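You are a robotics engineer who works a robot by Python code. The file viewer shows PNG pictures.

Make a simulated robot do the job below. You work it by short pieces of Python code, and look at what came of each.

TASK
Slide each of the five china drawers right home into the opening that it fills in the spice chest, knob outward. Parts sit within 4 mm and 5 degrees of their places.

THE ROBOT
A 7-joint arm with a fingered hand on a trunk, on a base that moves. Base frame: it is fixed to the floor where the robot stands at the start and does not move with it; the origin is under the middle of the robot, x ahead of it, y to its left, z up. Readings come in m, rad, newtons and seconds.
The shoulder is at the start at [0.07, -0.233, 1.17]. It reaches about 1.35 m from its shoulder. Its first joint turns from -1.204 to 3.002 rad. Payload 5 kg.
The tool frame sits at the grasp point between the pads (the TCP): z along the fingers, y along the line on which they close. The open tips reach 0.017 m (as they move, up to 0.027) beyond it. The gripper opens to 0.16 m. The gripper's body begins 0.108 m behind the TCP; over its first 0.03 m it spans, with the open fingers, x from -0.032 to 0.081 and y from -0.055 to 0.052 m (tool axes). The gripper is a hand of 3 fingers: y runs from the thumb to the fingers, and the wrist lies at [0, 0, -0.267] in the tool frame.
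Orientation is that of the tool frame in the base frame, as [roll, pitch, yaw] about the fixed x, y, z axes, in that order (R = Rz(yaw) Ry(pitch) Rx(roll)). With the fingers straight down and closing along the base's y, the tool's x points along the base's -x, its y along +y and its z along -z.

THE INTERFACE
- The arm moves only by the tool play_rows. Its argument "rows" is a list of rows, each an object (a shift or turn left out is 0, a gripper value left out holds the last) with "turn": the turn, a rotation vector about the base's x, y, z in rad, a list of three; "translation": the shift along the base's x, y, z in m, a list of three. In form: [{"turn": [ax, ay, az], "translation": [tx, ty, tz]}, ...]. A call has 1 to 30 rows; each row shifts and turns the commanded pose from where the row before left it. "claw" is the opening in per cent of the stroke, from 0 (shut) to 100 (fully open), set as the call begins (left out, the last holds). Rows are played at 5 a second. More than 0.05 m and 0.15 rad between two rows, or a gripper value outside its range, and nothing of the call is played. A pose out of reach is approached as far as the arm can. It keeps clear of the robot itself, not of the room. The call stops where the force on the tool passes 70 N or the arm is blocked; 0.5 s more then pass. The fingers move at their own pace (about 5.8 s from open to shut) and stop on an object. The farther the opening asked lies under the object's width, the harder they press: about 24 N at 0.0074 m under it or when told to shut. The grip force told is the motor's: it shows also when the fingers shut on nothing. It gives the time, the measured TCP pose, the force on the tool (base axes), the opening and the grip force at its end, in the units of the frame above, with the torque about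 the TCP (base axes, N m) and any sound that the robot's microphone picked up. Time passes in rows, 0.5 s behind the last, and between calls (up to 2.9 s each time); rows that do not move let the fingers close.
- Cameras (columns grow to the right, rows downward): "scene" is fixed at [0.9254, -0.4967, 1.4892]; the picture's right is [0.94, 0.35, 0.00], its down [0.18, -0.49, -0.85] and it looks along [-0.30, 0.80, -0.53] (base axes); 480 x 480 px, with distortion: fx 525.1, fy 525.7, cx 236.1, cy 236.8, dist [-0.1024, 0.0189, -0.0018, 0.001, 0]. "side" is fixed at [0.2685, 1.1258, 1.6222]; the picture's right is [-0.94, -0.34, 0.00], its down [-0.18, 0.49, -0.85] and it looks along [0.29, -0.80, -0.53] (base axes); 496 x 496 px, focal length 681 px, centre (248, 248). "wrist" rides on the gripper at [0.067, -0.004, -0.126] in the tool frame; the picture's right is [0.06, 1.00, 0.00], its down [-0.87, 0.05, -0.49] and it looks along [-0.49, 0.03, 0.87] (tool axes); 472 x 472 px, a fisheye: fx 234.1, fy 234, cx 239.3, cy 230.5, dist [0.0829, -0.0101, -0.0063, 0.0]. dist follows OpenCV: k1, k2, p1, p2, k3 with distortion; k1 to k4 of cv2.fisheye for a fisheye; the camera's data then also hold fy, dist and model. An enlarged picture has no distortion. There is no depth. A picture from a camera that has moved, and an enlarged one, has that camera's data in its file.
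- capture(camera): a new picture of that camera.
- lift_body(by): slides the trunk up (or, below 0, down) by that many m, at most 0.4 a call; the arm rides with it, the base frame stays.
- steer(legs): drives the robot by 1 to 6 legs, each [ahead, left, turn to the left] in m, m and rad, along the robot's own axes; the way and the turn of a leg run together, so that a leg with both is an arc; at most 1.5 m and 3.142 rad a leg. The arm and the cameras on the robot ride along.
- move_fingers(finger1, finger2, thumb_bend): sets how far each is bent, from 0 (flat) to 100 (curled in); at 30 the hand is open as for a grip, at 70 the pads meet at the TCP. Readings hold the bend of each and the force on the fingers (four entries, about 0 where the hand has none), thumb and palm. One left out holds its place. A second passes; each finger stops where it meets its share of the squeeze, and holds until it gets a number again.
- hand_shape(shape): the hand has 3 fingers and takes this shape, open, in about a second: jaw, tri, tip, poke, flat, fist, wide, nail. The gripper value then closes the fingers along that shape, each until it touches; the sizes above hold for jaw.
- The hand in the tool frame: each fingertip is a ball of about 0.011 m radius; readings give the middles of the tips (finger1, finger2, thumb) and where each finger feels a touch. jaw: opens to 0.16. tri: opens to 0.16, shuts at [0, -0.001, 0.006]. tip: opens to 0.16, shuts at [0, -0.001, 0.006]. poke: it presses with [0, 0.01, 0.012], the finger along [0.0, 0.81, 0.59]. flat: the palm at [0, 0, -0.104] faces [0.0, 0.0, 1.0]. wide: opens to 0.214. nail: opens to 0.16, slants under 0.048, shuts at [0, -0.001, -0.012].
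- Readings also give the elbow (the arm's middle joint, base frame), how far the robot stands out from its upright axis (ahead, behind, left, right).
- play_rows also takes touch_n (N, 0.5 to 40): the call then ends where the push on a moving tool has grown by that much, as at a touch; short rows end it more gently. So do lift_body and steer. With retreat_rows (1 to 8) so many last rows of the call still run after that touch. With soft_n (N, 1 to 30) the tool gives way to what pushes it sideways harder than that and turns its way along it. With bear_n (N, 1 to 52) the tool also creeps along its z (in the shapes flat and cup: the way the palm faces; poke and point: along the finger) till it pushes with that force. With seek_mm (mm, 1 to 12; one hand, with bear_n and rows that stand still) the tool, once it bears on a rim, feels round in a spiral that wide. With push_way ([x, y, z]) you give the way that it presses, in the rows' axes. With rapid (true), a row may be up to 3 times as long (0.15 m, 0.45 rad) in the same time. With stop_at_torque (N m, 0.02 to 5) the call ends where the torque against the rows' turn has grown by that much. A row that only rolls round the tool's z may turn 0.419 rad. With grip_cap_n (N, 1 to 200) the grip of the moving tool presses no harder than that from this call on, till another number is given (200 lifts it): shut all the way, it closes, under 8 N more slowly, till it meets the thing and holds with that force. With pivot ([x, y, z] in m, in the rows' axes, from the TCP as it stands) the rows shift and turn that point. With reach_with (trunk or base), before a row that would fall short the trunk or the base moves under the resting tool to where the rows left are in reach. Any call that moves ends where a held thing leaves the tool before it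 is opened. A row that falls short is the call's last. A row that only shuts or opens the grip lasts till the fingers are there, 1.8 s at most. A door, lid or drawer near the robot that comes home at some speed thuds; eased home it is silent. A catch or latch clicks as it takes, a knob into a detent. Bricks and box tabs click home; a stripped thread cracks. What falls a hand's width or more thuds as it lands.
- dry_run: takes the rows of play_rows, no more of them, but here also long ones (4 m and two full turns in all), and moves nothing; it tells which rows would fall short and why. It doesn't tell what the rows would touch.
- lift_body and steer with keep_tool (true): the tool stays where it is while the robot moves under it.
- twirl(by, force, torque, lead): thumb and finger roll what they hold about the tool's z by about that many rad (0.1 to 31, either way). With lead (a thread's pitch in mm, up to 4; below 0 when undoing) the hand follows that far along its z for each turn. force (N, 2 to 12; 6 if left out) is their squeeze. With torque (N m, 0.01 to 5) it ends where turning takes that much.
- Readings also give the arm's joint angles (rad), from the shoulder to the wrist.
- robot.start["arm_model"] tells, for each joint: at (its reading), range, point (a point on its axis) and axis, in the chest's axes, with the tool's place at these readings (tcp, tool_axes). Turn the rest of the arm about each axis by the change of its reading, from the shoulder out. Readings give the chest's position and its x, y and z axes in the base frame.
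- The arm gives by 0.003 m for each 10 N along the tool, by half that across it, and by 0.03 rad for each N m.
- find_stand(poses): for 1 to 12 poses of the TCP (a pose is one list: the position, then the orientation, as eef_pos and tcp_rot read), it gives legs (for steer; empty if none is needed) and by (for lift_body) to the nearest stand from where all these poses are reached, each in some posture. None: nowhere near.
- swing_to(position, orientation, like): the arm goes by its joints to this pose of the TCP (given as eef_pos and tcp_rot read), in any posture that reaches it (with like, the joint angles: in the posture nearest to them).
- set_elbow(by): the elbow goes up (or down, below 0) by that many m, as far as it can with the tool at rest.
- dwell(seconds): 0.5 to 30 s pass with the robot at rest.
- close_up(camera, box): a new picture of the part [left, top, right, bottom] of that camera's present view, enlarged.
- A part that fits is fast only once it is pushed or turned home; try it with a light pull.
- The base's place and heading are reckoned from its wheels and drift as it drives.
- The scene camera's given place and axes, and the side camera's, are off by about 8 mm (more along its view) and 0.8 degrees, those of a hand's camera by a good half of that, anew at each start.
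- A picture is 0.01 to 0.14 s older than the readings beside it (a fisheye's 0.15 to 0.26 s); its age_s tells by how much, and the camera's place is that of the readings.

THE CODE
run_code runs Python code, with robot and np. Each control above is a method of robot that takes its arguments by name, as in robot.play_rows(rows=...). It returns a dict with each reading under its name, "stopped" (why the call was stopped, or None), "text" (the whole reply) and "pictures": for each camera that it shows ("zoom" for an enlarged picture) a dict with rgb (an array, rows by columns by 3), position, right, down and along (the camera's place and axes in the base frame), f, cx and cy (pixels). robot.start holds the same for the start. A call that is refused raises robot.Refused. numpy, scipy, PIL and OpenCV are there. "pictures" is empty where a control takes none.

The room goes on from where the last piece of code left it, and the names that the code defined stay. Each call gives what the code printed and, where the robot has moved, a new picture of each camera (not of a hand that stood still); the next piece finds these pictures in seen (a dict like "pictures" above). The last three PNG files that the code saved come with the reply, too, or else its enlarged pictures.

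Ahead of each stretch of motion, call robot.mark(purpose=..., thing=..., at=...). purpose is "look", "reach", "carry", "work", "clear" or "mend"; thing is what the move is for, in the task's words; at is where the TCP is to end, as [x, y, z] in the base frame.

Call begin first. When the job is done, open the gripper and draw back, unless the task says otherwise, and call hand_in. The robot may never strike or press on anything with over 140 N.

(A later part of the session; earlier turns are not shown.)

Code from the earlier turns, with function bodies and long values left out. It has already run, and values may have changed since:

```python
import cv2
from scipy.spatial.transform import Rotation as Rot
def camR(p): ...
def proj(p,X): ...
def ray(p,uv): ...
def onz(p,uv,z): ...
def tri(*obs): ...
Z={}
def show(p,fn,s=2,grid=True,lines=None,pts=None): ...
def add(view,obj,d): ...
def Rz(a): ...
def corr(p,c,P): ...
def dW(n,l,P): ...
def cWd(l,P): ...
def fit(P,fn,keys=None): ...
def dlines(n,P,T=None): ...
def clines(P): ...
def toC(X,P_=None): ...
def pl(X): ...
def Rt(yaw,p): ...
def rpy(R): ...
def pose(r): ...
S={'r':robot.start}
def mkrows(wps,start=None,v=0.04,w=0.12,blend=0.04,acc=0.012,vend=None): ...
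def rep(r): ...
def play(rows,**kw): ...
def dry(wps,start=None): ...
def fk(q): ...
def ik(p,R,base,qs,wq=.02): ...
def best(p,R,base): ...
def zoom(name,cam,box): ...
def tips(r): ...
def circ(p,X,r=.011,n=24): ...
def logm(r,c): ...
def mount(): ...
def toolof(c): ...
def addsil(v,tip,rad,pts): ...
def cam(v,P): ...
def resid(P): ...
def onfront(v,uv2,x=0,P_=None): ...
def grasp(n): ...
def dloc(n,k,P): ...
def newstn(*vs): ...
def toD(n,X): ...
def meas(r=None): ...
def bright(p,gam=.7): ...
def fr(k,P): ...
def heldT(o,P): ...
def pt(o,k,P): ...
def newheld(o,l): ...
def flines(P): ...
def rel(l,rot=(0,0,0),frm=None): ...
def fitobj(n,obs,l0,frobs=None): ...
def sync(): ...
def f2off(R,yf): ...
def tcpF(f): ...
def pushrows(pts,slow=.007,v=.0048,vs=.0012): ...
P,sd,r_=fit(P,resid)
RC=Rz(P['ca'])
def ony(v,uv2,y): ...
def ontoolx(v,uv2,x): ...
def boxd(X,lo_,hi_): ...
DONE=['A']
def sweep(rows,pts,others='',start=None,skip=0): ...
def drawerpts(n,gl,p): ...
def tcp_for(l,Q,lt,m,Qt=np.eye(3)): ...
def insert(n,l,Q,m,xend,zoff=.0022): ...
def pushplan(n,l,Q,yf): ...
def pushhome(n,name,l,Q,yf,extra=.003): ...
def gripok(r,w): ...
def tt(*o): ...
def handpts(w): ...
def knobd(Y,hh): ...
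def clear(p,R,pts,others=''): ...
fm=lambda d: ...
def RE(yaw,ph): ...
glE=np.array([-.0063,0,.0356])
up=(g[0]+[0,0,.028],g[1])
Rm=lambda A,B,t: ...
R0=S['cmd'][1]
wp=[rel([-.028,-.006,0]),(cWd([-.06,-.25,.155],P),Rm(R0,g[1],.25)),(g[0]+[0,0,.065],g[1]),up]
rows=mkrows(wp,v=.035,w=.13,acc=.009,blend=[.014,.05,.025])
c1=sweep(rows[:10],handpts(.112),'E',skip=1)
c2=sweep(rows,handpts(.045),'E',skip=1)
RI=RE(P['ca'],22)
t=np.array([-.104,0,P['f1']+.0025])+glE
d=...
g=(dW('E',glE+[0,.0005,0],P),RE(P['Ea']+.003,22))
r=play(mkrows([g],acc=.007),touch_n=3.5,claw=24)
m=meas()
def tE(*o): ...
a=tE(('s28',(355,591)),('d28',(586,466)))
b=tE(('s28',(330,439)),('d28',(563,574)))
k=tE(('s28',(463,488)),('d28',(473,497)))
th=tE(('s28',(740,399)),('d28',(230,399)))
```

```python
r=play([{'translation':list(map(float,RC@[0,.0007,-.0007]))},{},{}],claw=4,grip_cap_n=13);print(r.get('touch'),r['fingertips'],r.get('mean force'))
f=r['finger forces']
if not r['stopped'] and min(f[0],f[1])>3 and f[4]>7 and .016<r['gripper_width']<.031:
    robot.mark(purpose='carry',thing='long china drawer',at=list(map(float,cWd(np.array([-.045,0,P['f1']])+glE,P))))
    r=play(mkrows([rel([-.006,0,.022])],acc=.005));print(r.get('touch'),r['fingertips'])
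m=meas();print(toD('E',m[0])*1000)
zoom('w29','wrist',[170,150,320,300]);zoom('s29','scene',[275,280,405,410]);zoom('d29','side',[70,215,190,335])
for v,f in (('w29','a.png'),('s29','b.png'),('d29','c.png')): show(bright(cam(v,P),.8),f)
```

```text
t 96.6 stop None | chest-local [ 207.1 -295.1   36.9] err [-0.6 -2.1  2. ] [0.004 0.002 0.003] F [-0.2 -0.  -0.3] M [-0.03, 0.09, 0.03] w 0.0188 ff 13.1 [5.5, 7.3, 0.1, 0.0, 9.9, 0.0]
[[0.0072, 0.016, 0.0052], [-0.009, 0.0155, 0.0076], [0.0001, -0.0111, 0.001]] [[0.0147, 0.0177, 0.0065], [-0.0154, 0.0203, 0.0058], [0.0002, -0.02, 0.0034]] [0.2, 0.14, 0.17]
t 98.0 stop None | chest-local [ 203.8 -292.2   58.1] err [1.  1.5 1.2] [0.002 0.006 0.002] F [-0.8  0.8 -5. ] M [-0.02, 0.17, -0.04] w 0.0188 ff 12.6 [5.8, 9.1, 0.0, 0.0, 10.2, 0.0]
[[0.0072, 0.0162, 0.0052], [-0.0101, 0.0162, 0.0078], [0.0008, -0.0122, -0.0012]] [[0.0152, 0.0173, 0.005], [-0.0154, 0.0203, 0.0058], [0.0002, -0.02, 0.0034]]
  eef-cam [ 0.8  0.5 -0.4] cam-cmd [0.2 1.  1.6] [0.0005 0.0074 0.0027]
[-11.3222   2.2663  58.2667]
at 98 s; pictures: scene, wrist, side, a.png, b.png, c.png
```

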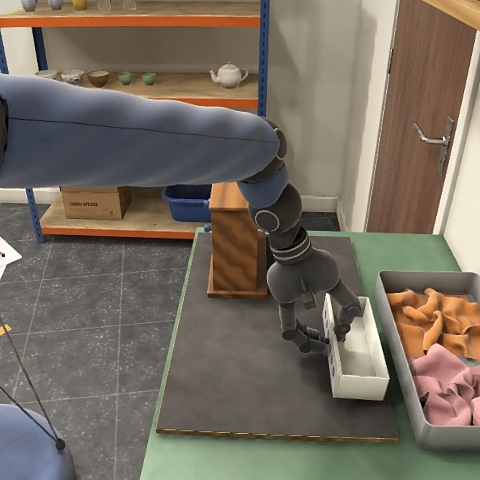

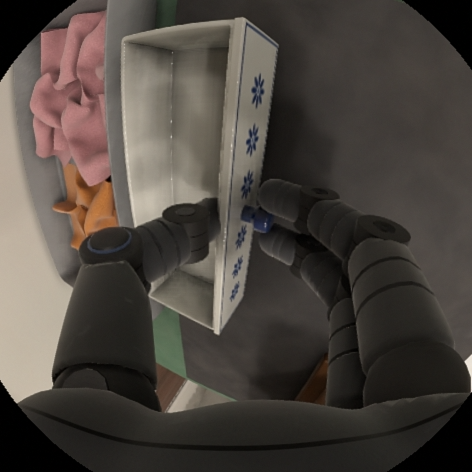

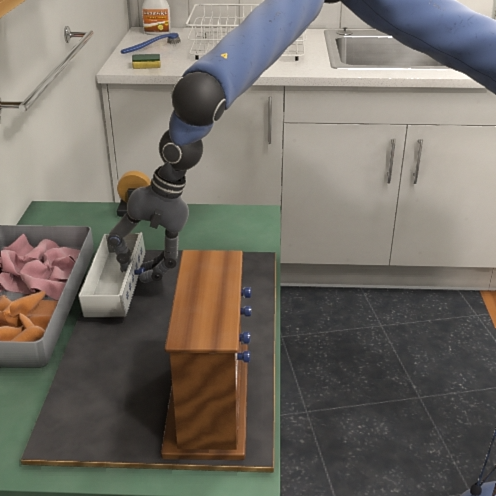

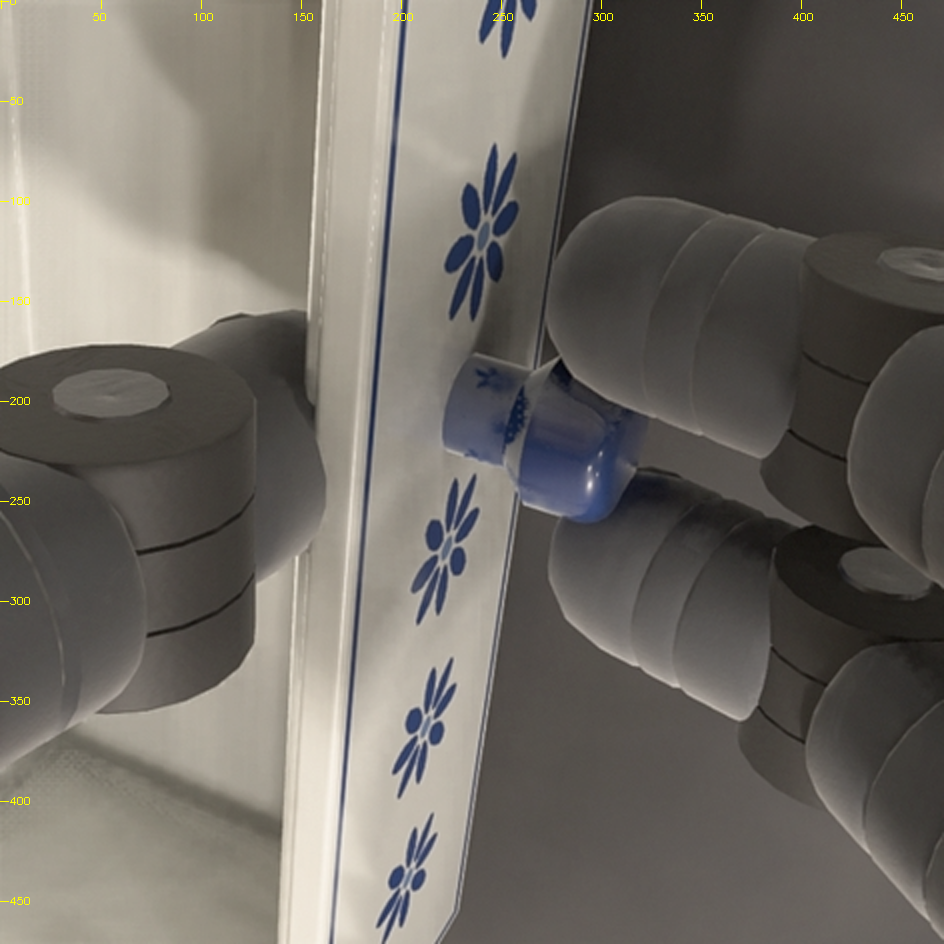

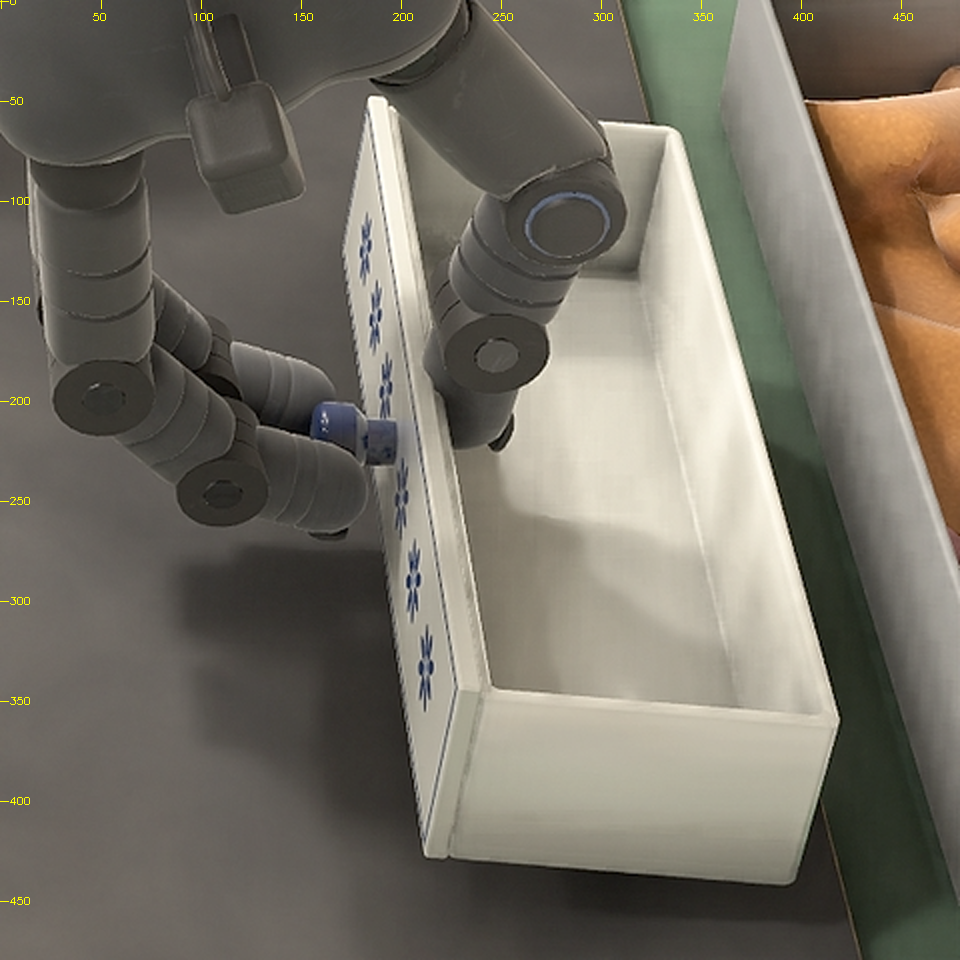

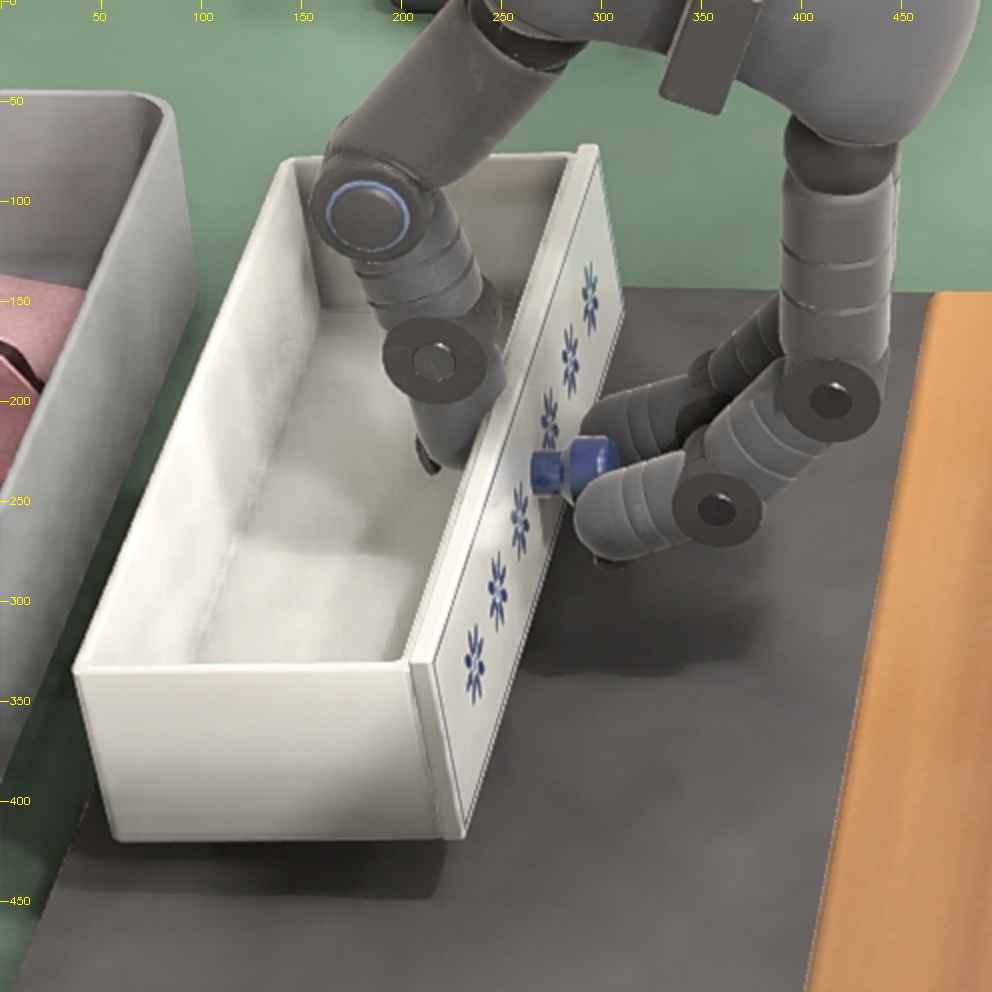

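```python
l,Q=fitobj('E',{'s29':{'F+t':(368,96),'F-t':(457,683),'F-b':(425,857),'K+t':(680,126),'K-t':(841,719),'K-b':(795,886)},
 'd29':{'F-t':(597,144),'F+t':(432,664),'F+b':(465,839),'K-t':(283,157),'K+t':(72,667),'K+b':(114,841)}},[.21,-.293,.02])
gl=Q.T@(toC(m[0])-l);print(gl*1000)
Rg=Q.T@RC.T@S['cmd'][1]
DP=(np.array([[x,y,z] for x in np.linspace(0,P['L'],6) for y in np.linspace(-P['Ew']/2,P['Ew']/2,21) for z in np.linspace(0,P['Eh'],3)])-gl)@Rg
pts=np.vstack([handpts(.02),DP])
ref=robot.capture(camera='wrist')['pictures']['wrist']['rgb'];ft0=np.array(r['fingertips'])
zt=P['f1']+.0025
w1=[tcp_for(l,Q,[.15,-.288,.03],m),tcp_for(l,Q,[-.05,-.262,.036],m)]
w2=[tcp_for(l,Q,[-.108,-.252,.046],m),tcp_for(l,Q,[-.106,-.05,zt],m),tcp_for(l,Q,[-.101,0,zt],m)]
rows1=mkrows(w1,v=.028,acc=.006);rows2=mkrows(w2,start=w1[-1],v=.026,acc=.006,blend=[.035,.02])
c1=sweep(rows1,pts);c2=sweep(rows2,pts,start=w1[-1]);print(len(rows1),len(rows2),c1,c2);d=dry(w1+w2);print(d)
def slip():
    a=cv2.cvtColor(Z['w29']['rgb'],cv2.COLOR_RGB2GRAY);b=cv2.cvtColor(zoom('wtmp','wrist',[170,150,320,300])['rgb'],cv2.COLOR_RGB2GRAY);o=[]
    for x0,y0,x1,y1 in((215,65,265,165),(185,325,228,405)):
        res=cv2.matchTemplate(b[y0-25:y1+25,x0-25:x1+25],a[y0:y1,x0:x1],cv2.TM_CCOEFF_NORMED);_,mx,_,loc=cv2.minMaxLoc(res);o.append((loc[0]-25,loc[1]-25,round(mx,2)))
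    return o
if d.startswith('every') and min(v[0] for v in list(c1.values())+list(c2.values()))>8:
    r=play(rows1);s_=slip();print(s_,r['fingertips'])
    if not r['stopped'] and max(max(abs(a),abs(b)) for a,b,c in s_)<=4 and r['gripper_width']>.0175:
        r=play(rows2);print(slip(),r['fingertips']);m=meas();print(toC(m[0])*1000)
        zoom('w30','wrist',[70,200,250,380]);zoom('s30','scene',[125,190,245,310]);zoom('d30','side',[205,300,345,440])
        for v,f in (('w30','a.png'),('s30','b.png'),('d30','c.png')): show(bright(cam(v,P),.85),f)
```

```text
E pos [ 207.4 -294.7   22.6] rot [-0.0344  0.0431 -0.0319] sd [0.1 0.2 0.2] [0.0018 0.0031 0.0011] rms 0.92 max 2.1 cam [-0.  0. -0.]
[-5.6524  1.0196 35.5469]
14 16 {'chest': (42.8, 13), 'mat': (14.4, 0), 'knobs': (97.4, 13)} {'chest': (22.7, 15), 'mat': (34.8, 0), 'knobs': (20.3, 15)}
every row is in reach
fingertips at the last pose, as now bent (base frame): [[0.451, 0.316, 0.907], [0.438, 0.343, 0.906], [0.477, 0.342, 0.924]]
t 101.9 stop None | chest-local [ -56.7 -262.8   69.7] err [ 0.1 -0.8 -0.5] [ 0.003  0.002 -0.002] F [-0.1  0.3 -4.2] M [-0.05, 0.16, -0.02] w 0.0177 ff 13.0 [5.5, 9.3, 0.0, 0.0, 10.2, 0.0]
[(1, -1, 0.91), (-1, -3, 0.95)] [[0.0149, 0.017, 0.0064], [-0.0154, 0.0203, 0.0058], [0.0002, -0.02, 0.0034]]
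t 105.4 stop None | chest-local [-107.1   -0.1   86.9] err [0.5 0.  1. ] [ 0.003  0.002 -0.002] F [ 0.1 -1.  -4.7] M [-0.05, 0.18, -0.02] w 0.0181 ff 13.1 [5.3, 10.2, 0.0, 0.0, 10.5, 0.0]
[(1, 0, 0.94), (0, -1, 0.97)] [[0.0149, 0.017, 0.0064], [-0.0154, 0.0203, 0.0058], [0.0002, -0.02, 0.0034]]
  eef-cam [ 0.7 -0.9  0.5] cam-cmd [-0.2  0.9  0.5] [0.0042 0.002  0.0011]
[-107.3123    0.3922   86.632 ]
at 105 s; pictures: scene, wrist, side, a.png, b.png, c.png
```

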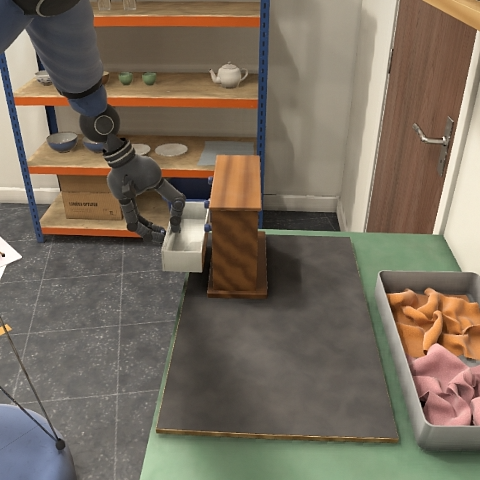

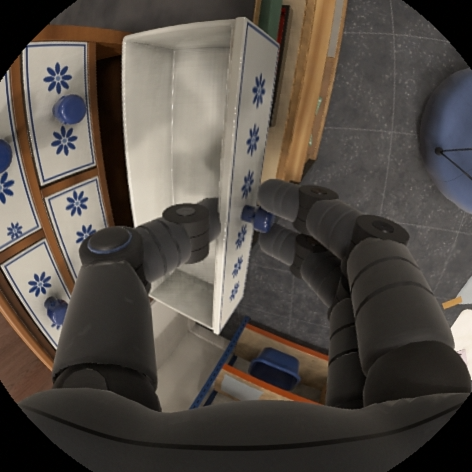

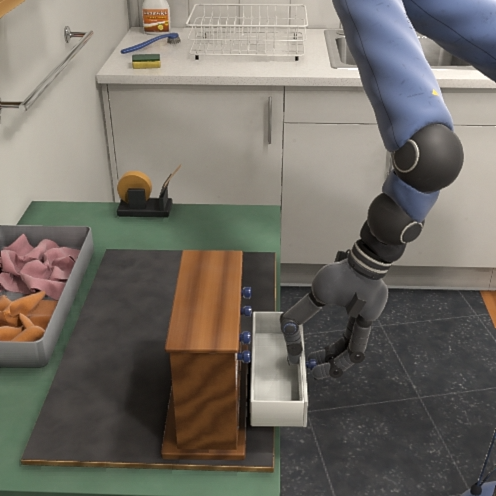

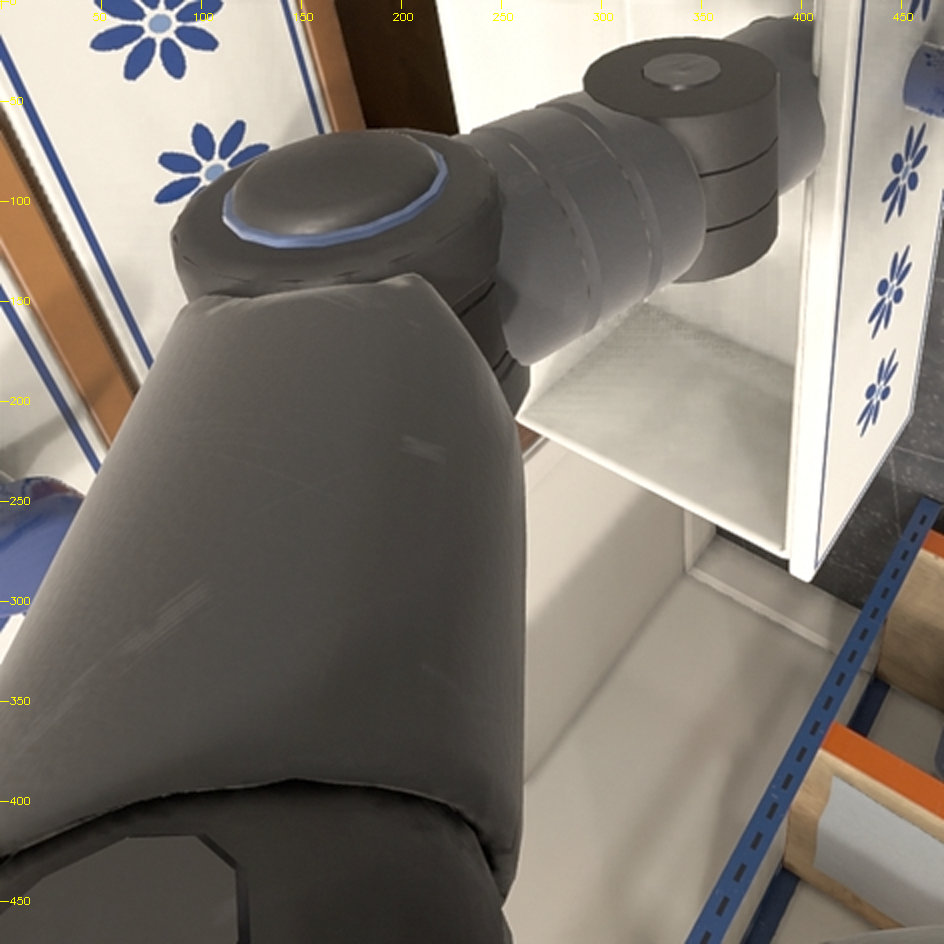

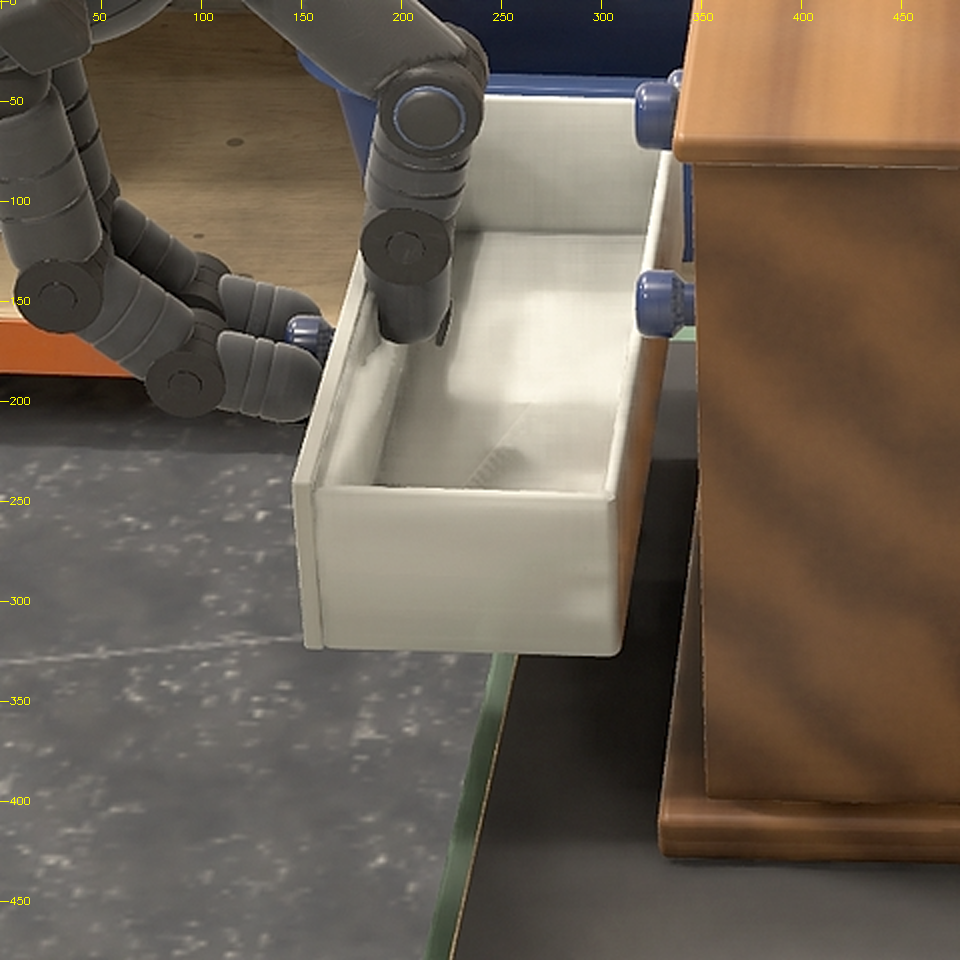

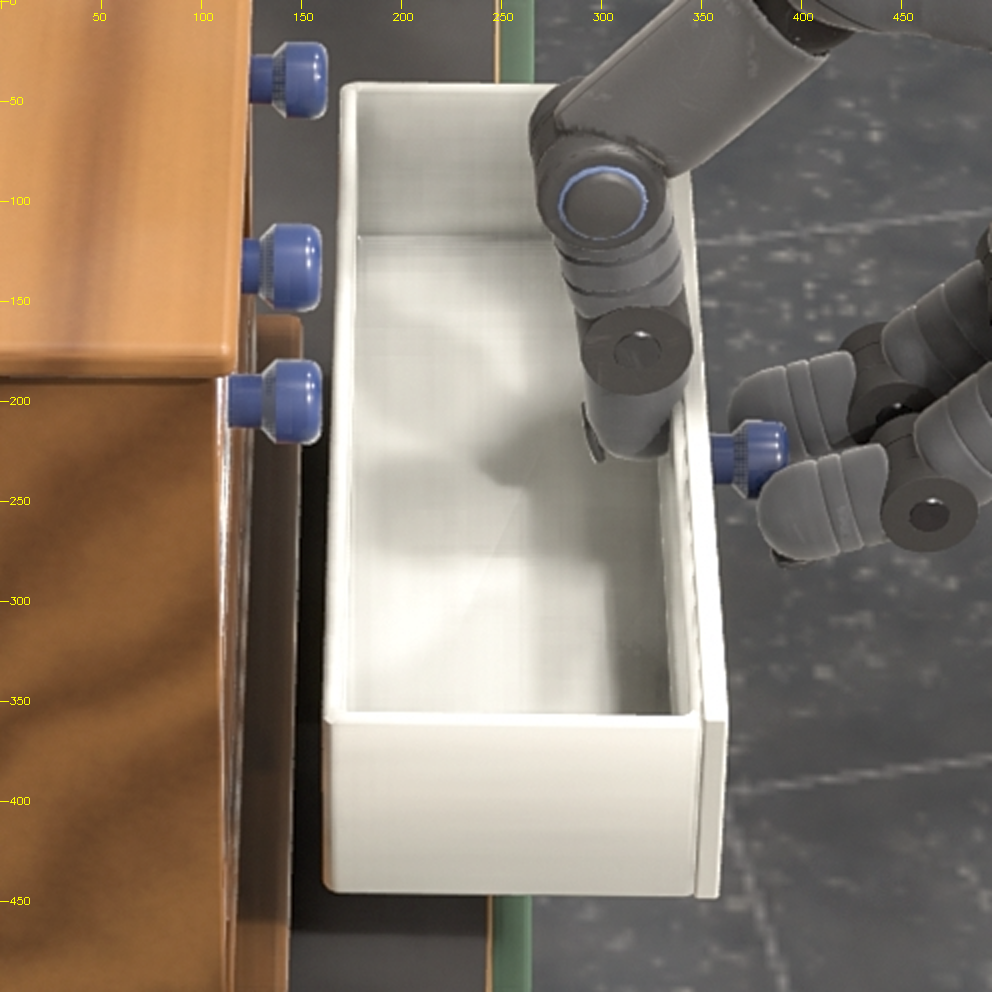

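```python
obsE={'s30':{'F-t':(292,484),'F-b':(304,648),'K-t':(616,501),'K-b':(620,657)},
 'd30':{'K-t':(341,82),'K+t':(323,720),'K+b':(326,893),'F+t':(727,721),'F+b':(719,898)}}
l,Q=fitobj('E',obsE,[-.101,0,.052])
print([np.round((l+Q@dloc('E',k,P))*1000,1) for k in('K+b','K-b','K+t','K-t')],P['f1'],P['f2']-P['ts'],P['hi'])
zoom('w30b','wrist',[60,15,160,115]);zoom('w30c','wrist',[200,5,300,105])
LE=flines(P)+dlines('E',P,(cWd(l,P),RC@Q))
show(bright(cam('w30b',P),.85),'a.png',lines=LE);show(bright(cam('w30c',P),.85),'b.png',lines=LE);show(cam('d30',P),'c.png',lines=LE)
```

```text
E pos [-101.2   -0.4   50.1] rot [-0.0019  0.0095 -0.0104] sd [0.2 0.5 0.2] [0.003  0.0033 0.0013] rms 0.52 max 1.0 cam [ 0. -0. -0.]
[array([-20.9, 102.3,  49.1]), array([ -23.1, -104.8,   49.6]), array([-20.5, 102.4,  96.9]), array([ -22.6, -104.7,   97.3])] 0.049211069049402506 0.10175943673478899 0.10494682412021697
at 105 s; pictures: a.png, b.png, c.png
```

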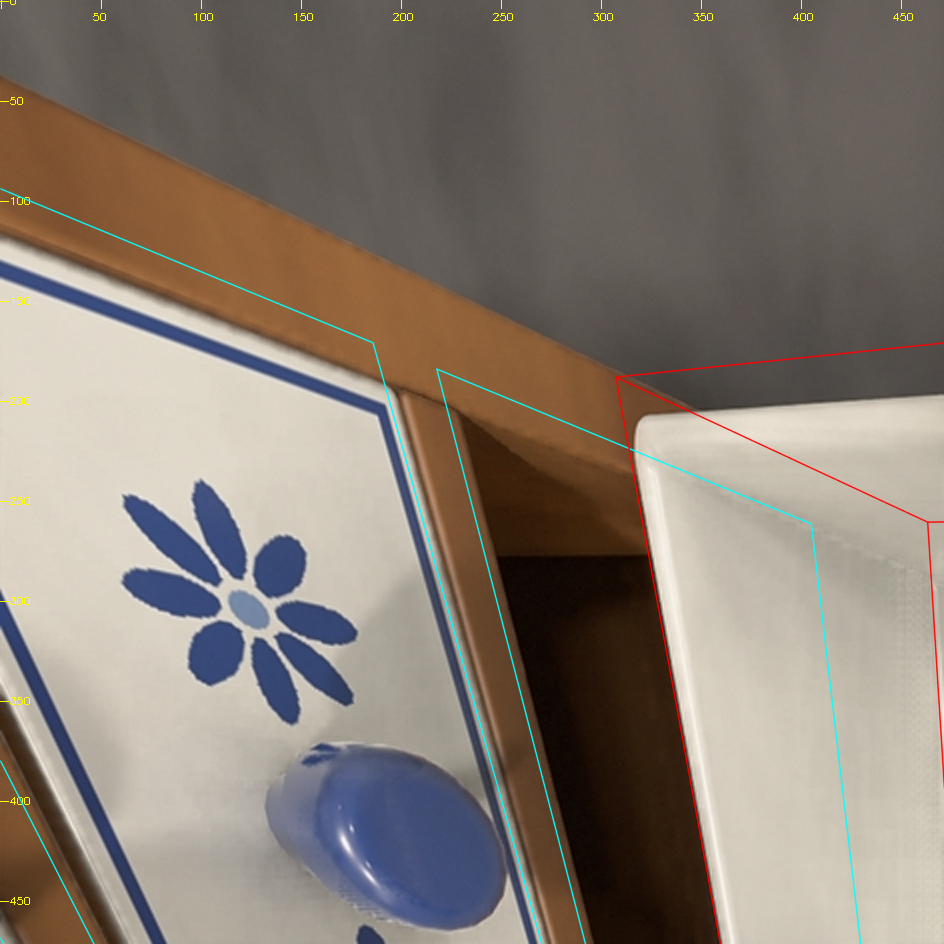

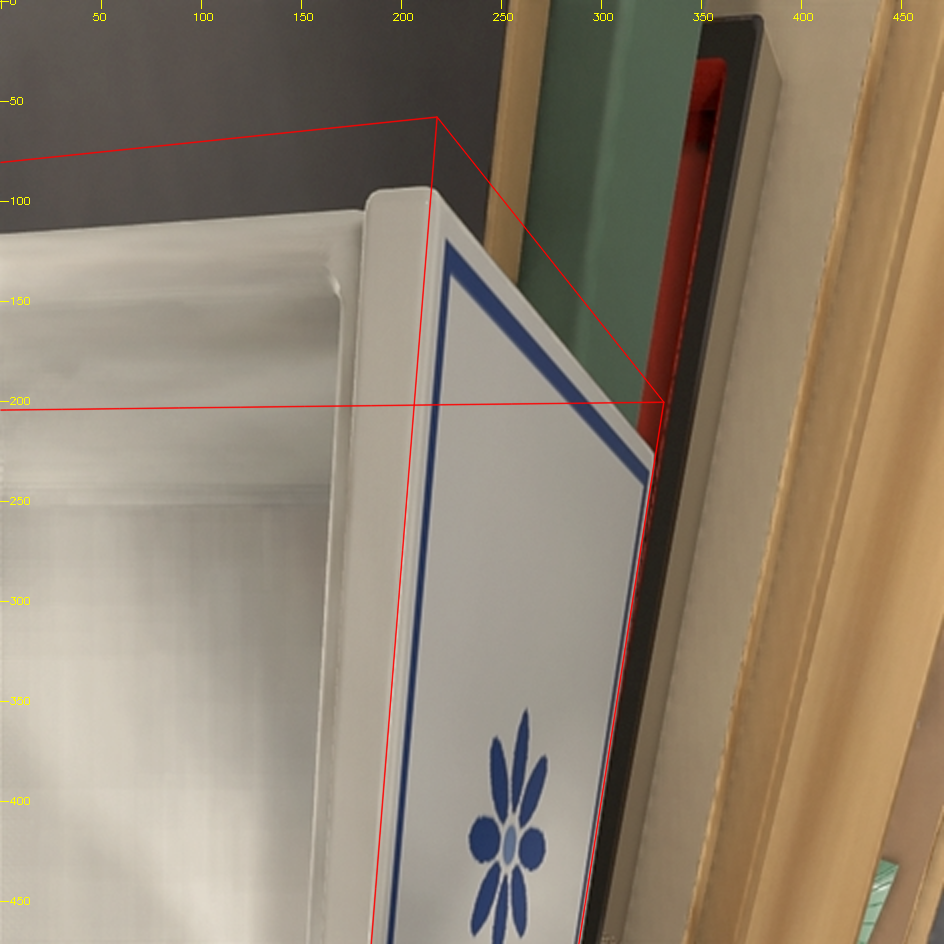

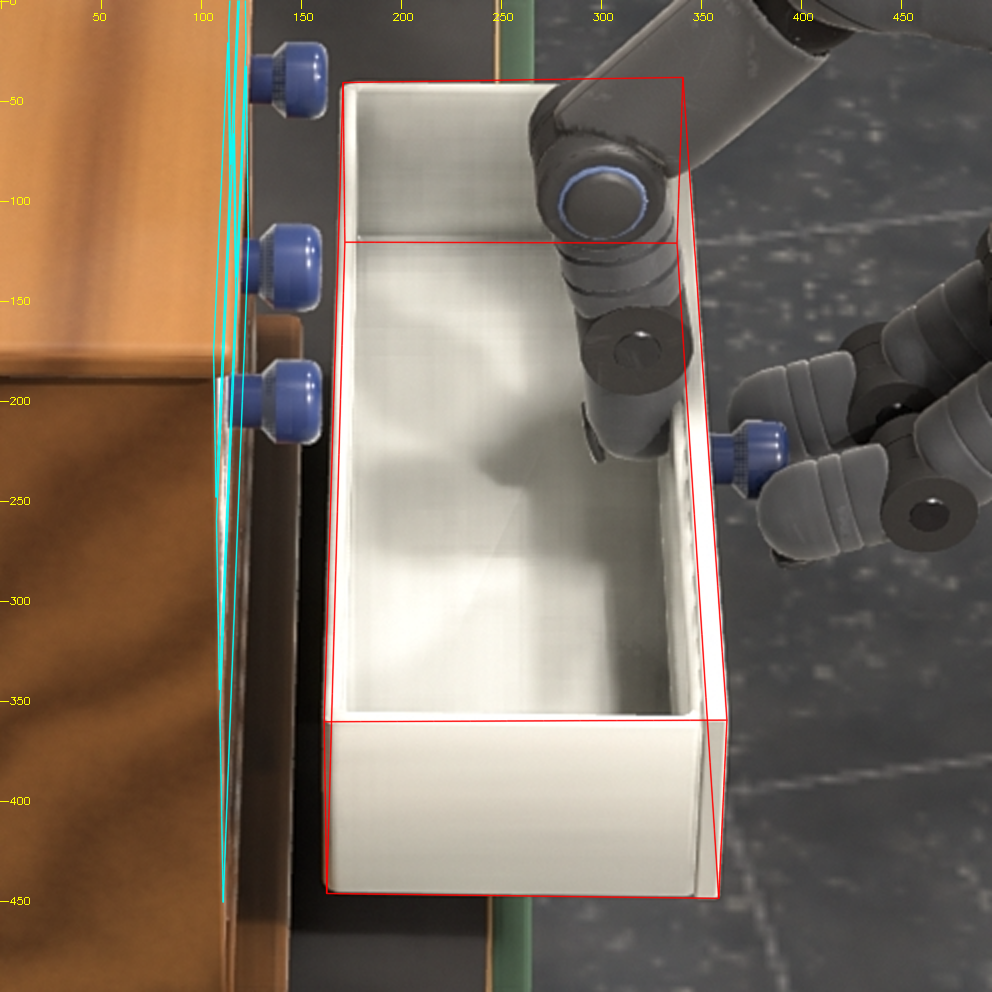

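```python
kx=ony('d30',(537,203),.014)[0]/1000;print('knuckle front',kx,ony('d30',(529,135),-.014),ony('s30',(484,112),-.014))
xend=l[0]+(-.0035-kx);print('xend',xend)
xend=min(xend,-.04)
print(fm(clear(*tcp_for(l,Q,[xend,0,P['f1']+.001],m),handpts(.02))))
r=insert('E',l,Q,m,xend,zoff=.0024);m=meas();print(toC(m[0])*1000,r.get('touch'),r['fingertips'],slip())
zoom('s31','scene',[135,190,255,310]);zoom('d31','side',[195,300,335,440])
for v,f in (('s31','b.png'),('d31','c.png')): show(bright(cam(v,P),.85),f)
```

```text
knuckle front -0.06357245472833076 [-62.7134 -14.     152.5585] [-62.12   -14.     155.8643]
xend -0.041165918254645925
{'chest': 2.7, 'mat': 60.1, 'knobs': 23.3}
t 108.5 stop None | chest-local [-47.6  -0.3  85.4] err [ 0.5 -0.5 -0.2] [ 0.003 -0.001 -0.002] F [-1.  -0.6 -3.5] M [-0.07, 0.16, 0.0] w 0.0181 ff 13.3 [5.8, 10.4, 0.0, 0.0, 10.3, 0.1]
  eef-cam [ 1.1 -0.9 -0.9] cam-cmd [-0.7  0.5  0.7] [ 0.0045 -0.0022 -0.0007]
[-48.0061   0.3275  85.8194] [[0.007, 0.0155, 0.0054], [-0.0092, 0.0161, 0.0051], [-0.0004, -0.0116, -0.0009]] [[0.0149, 0.017, 0.0064], [-0.0154, 0.0203, 0.0058], [0.0002, -0.02, 0.0034]] [(2, 0, 0.95), (0, -2, 0.96)]
at 109 s; pictures: scene, wrist, side, b.png, c.png
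```

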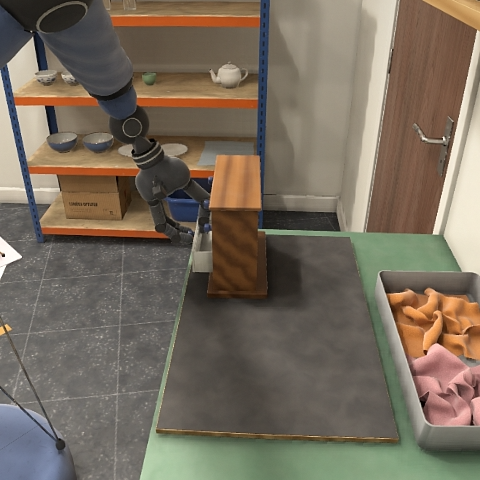

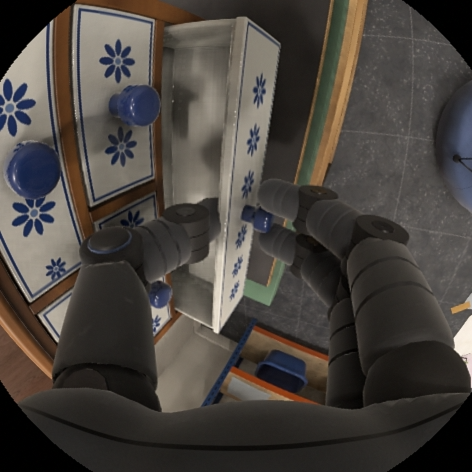

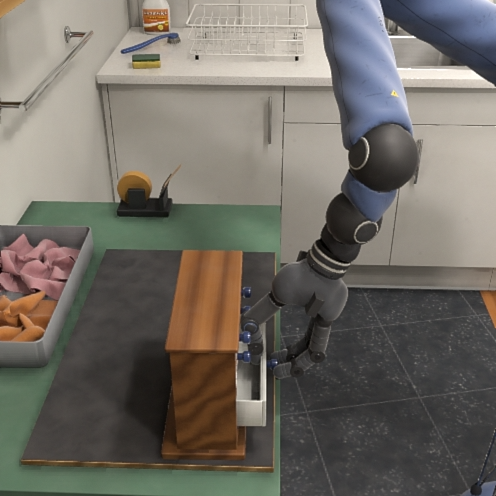

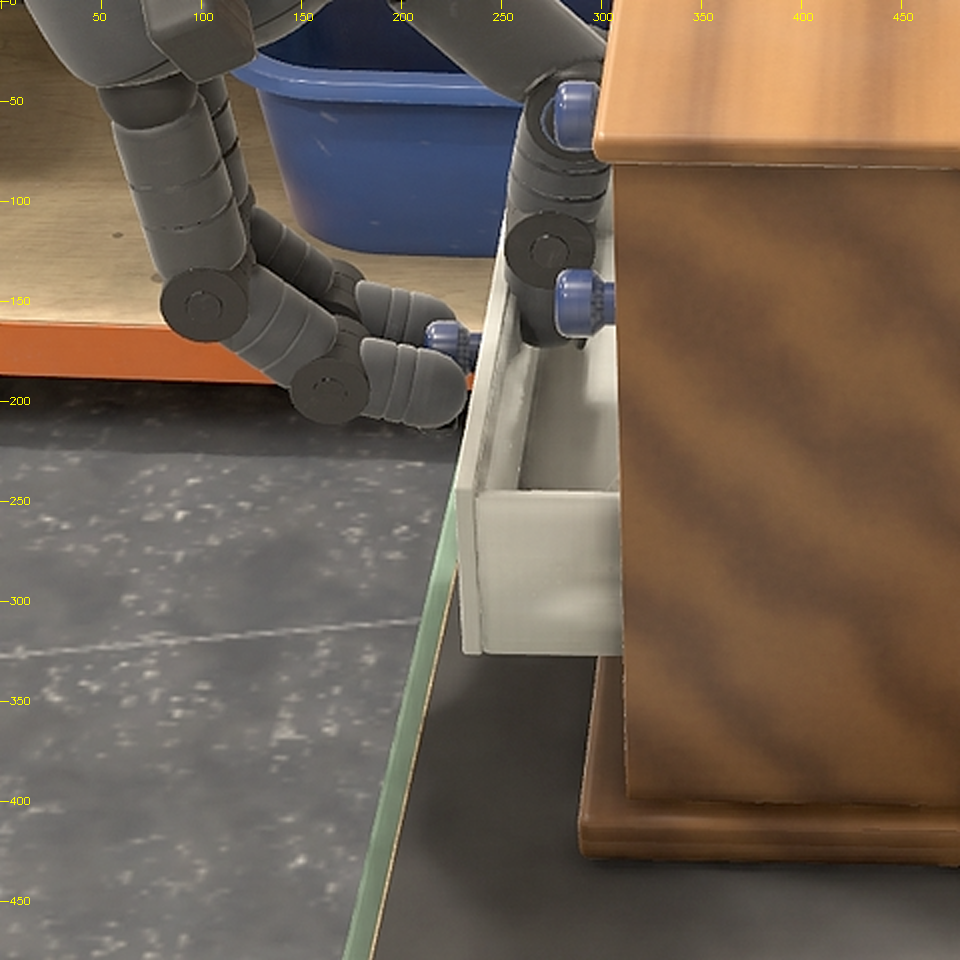

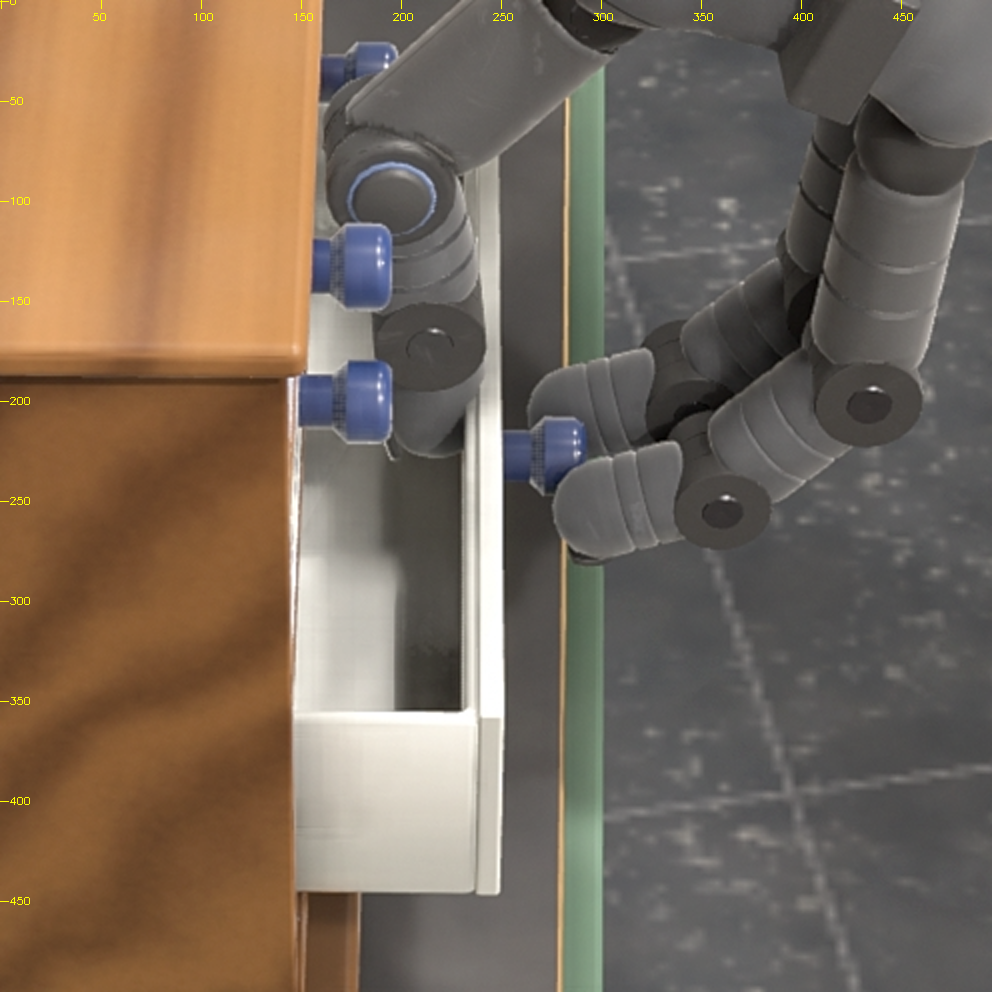

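```python
robot.mark(purpose='clear',thing='long china drawer',at=list(map(float,rel([-.004,0,0])[0])))
r=play([{'translation':list(map(float,RC@[-d,0,0]))} for d in(.001,.0017,.0013)],claw=21);m=meas();print(toC(m[0])*1000,r.get('touch'),r['fingertips'])
print([np.round(toC(t)*1000,1) for t in tips(r)])
zoom('s32','scene',[135,190,255,310]);zoom('d32','side',[195,300,335,440])
for v,f in (('s32','b.png'),('d32','c.png')): show(bright(cam(v,P),.85),f)
```

```text
t 110.2 stop None | chest-local [-51.8   0.8  85.4] err [-0.1  0.5 -0.2] [ 0.006  0.    -0.001] F [-0.   0.2  0.1] M [-0.01, 0.04, 0.0] w 0.0351 ff 0.0 [0.0, 0.0, 0.0, 0.1, 0.0, 0.0]
  eef-cam [-0.1 -0.4 -0.8] cam-cmd [0.  0.9 0.6] [ 0.0042 -0.0002 -0.0013]
[-51.6863   0.9462  85.7777] None [[0.0153, 0.0275, 0.0064], [-0.0145, 0.026, 0.0057], [0.001, -0.0285, 0.0056]]
[array([-73.1, -15. ,  67.3]), array([-73.7,  14.7,  69.7]), array([-23.6,   1.1,  92.4])]
at 110 s; pictures: scene, wrist, side, b.png, c.png
```

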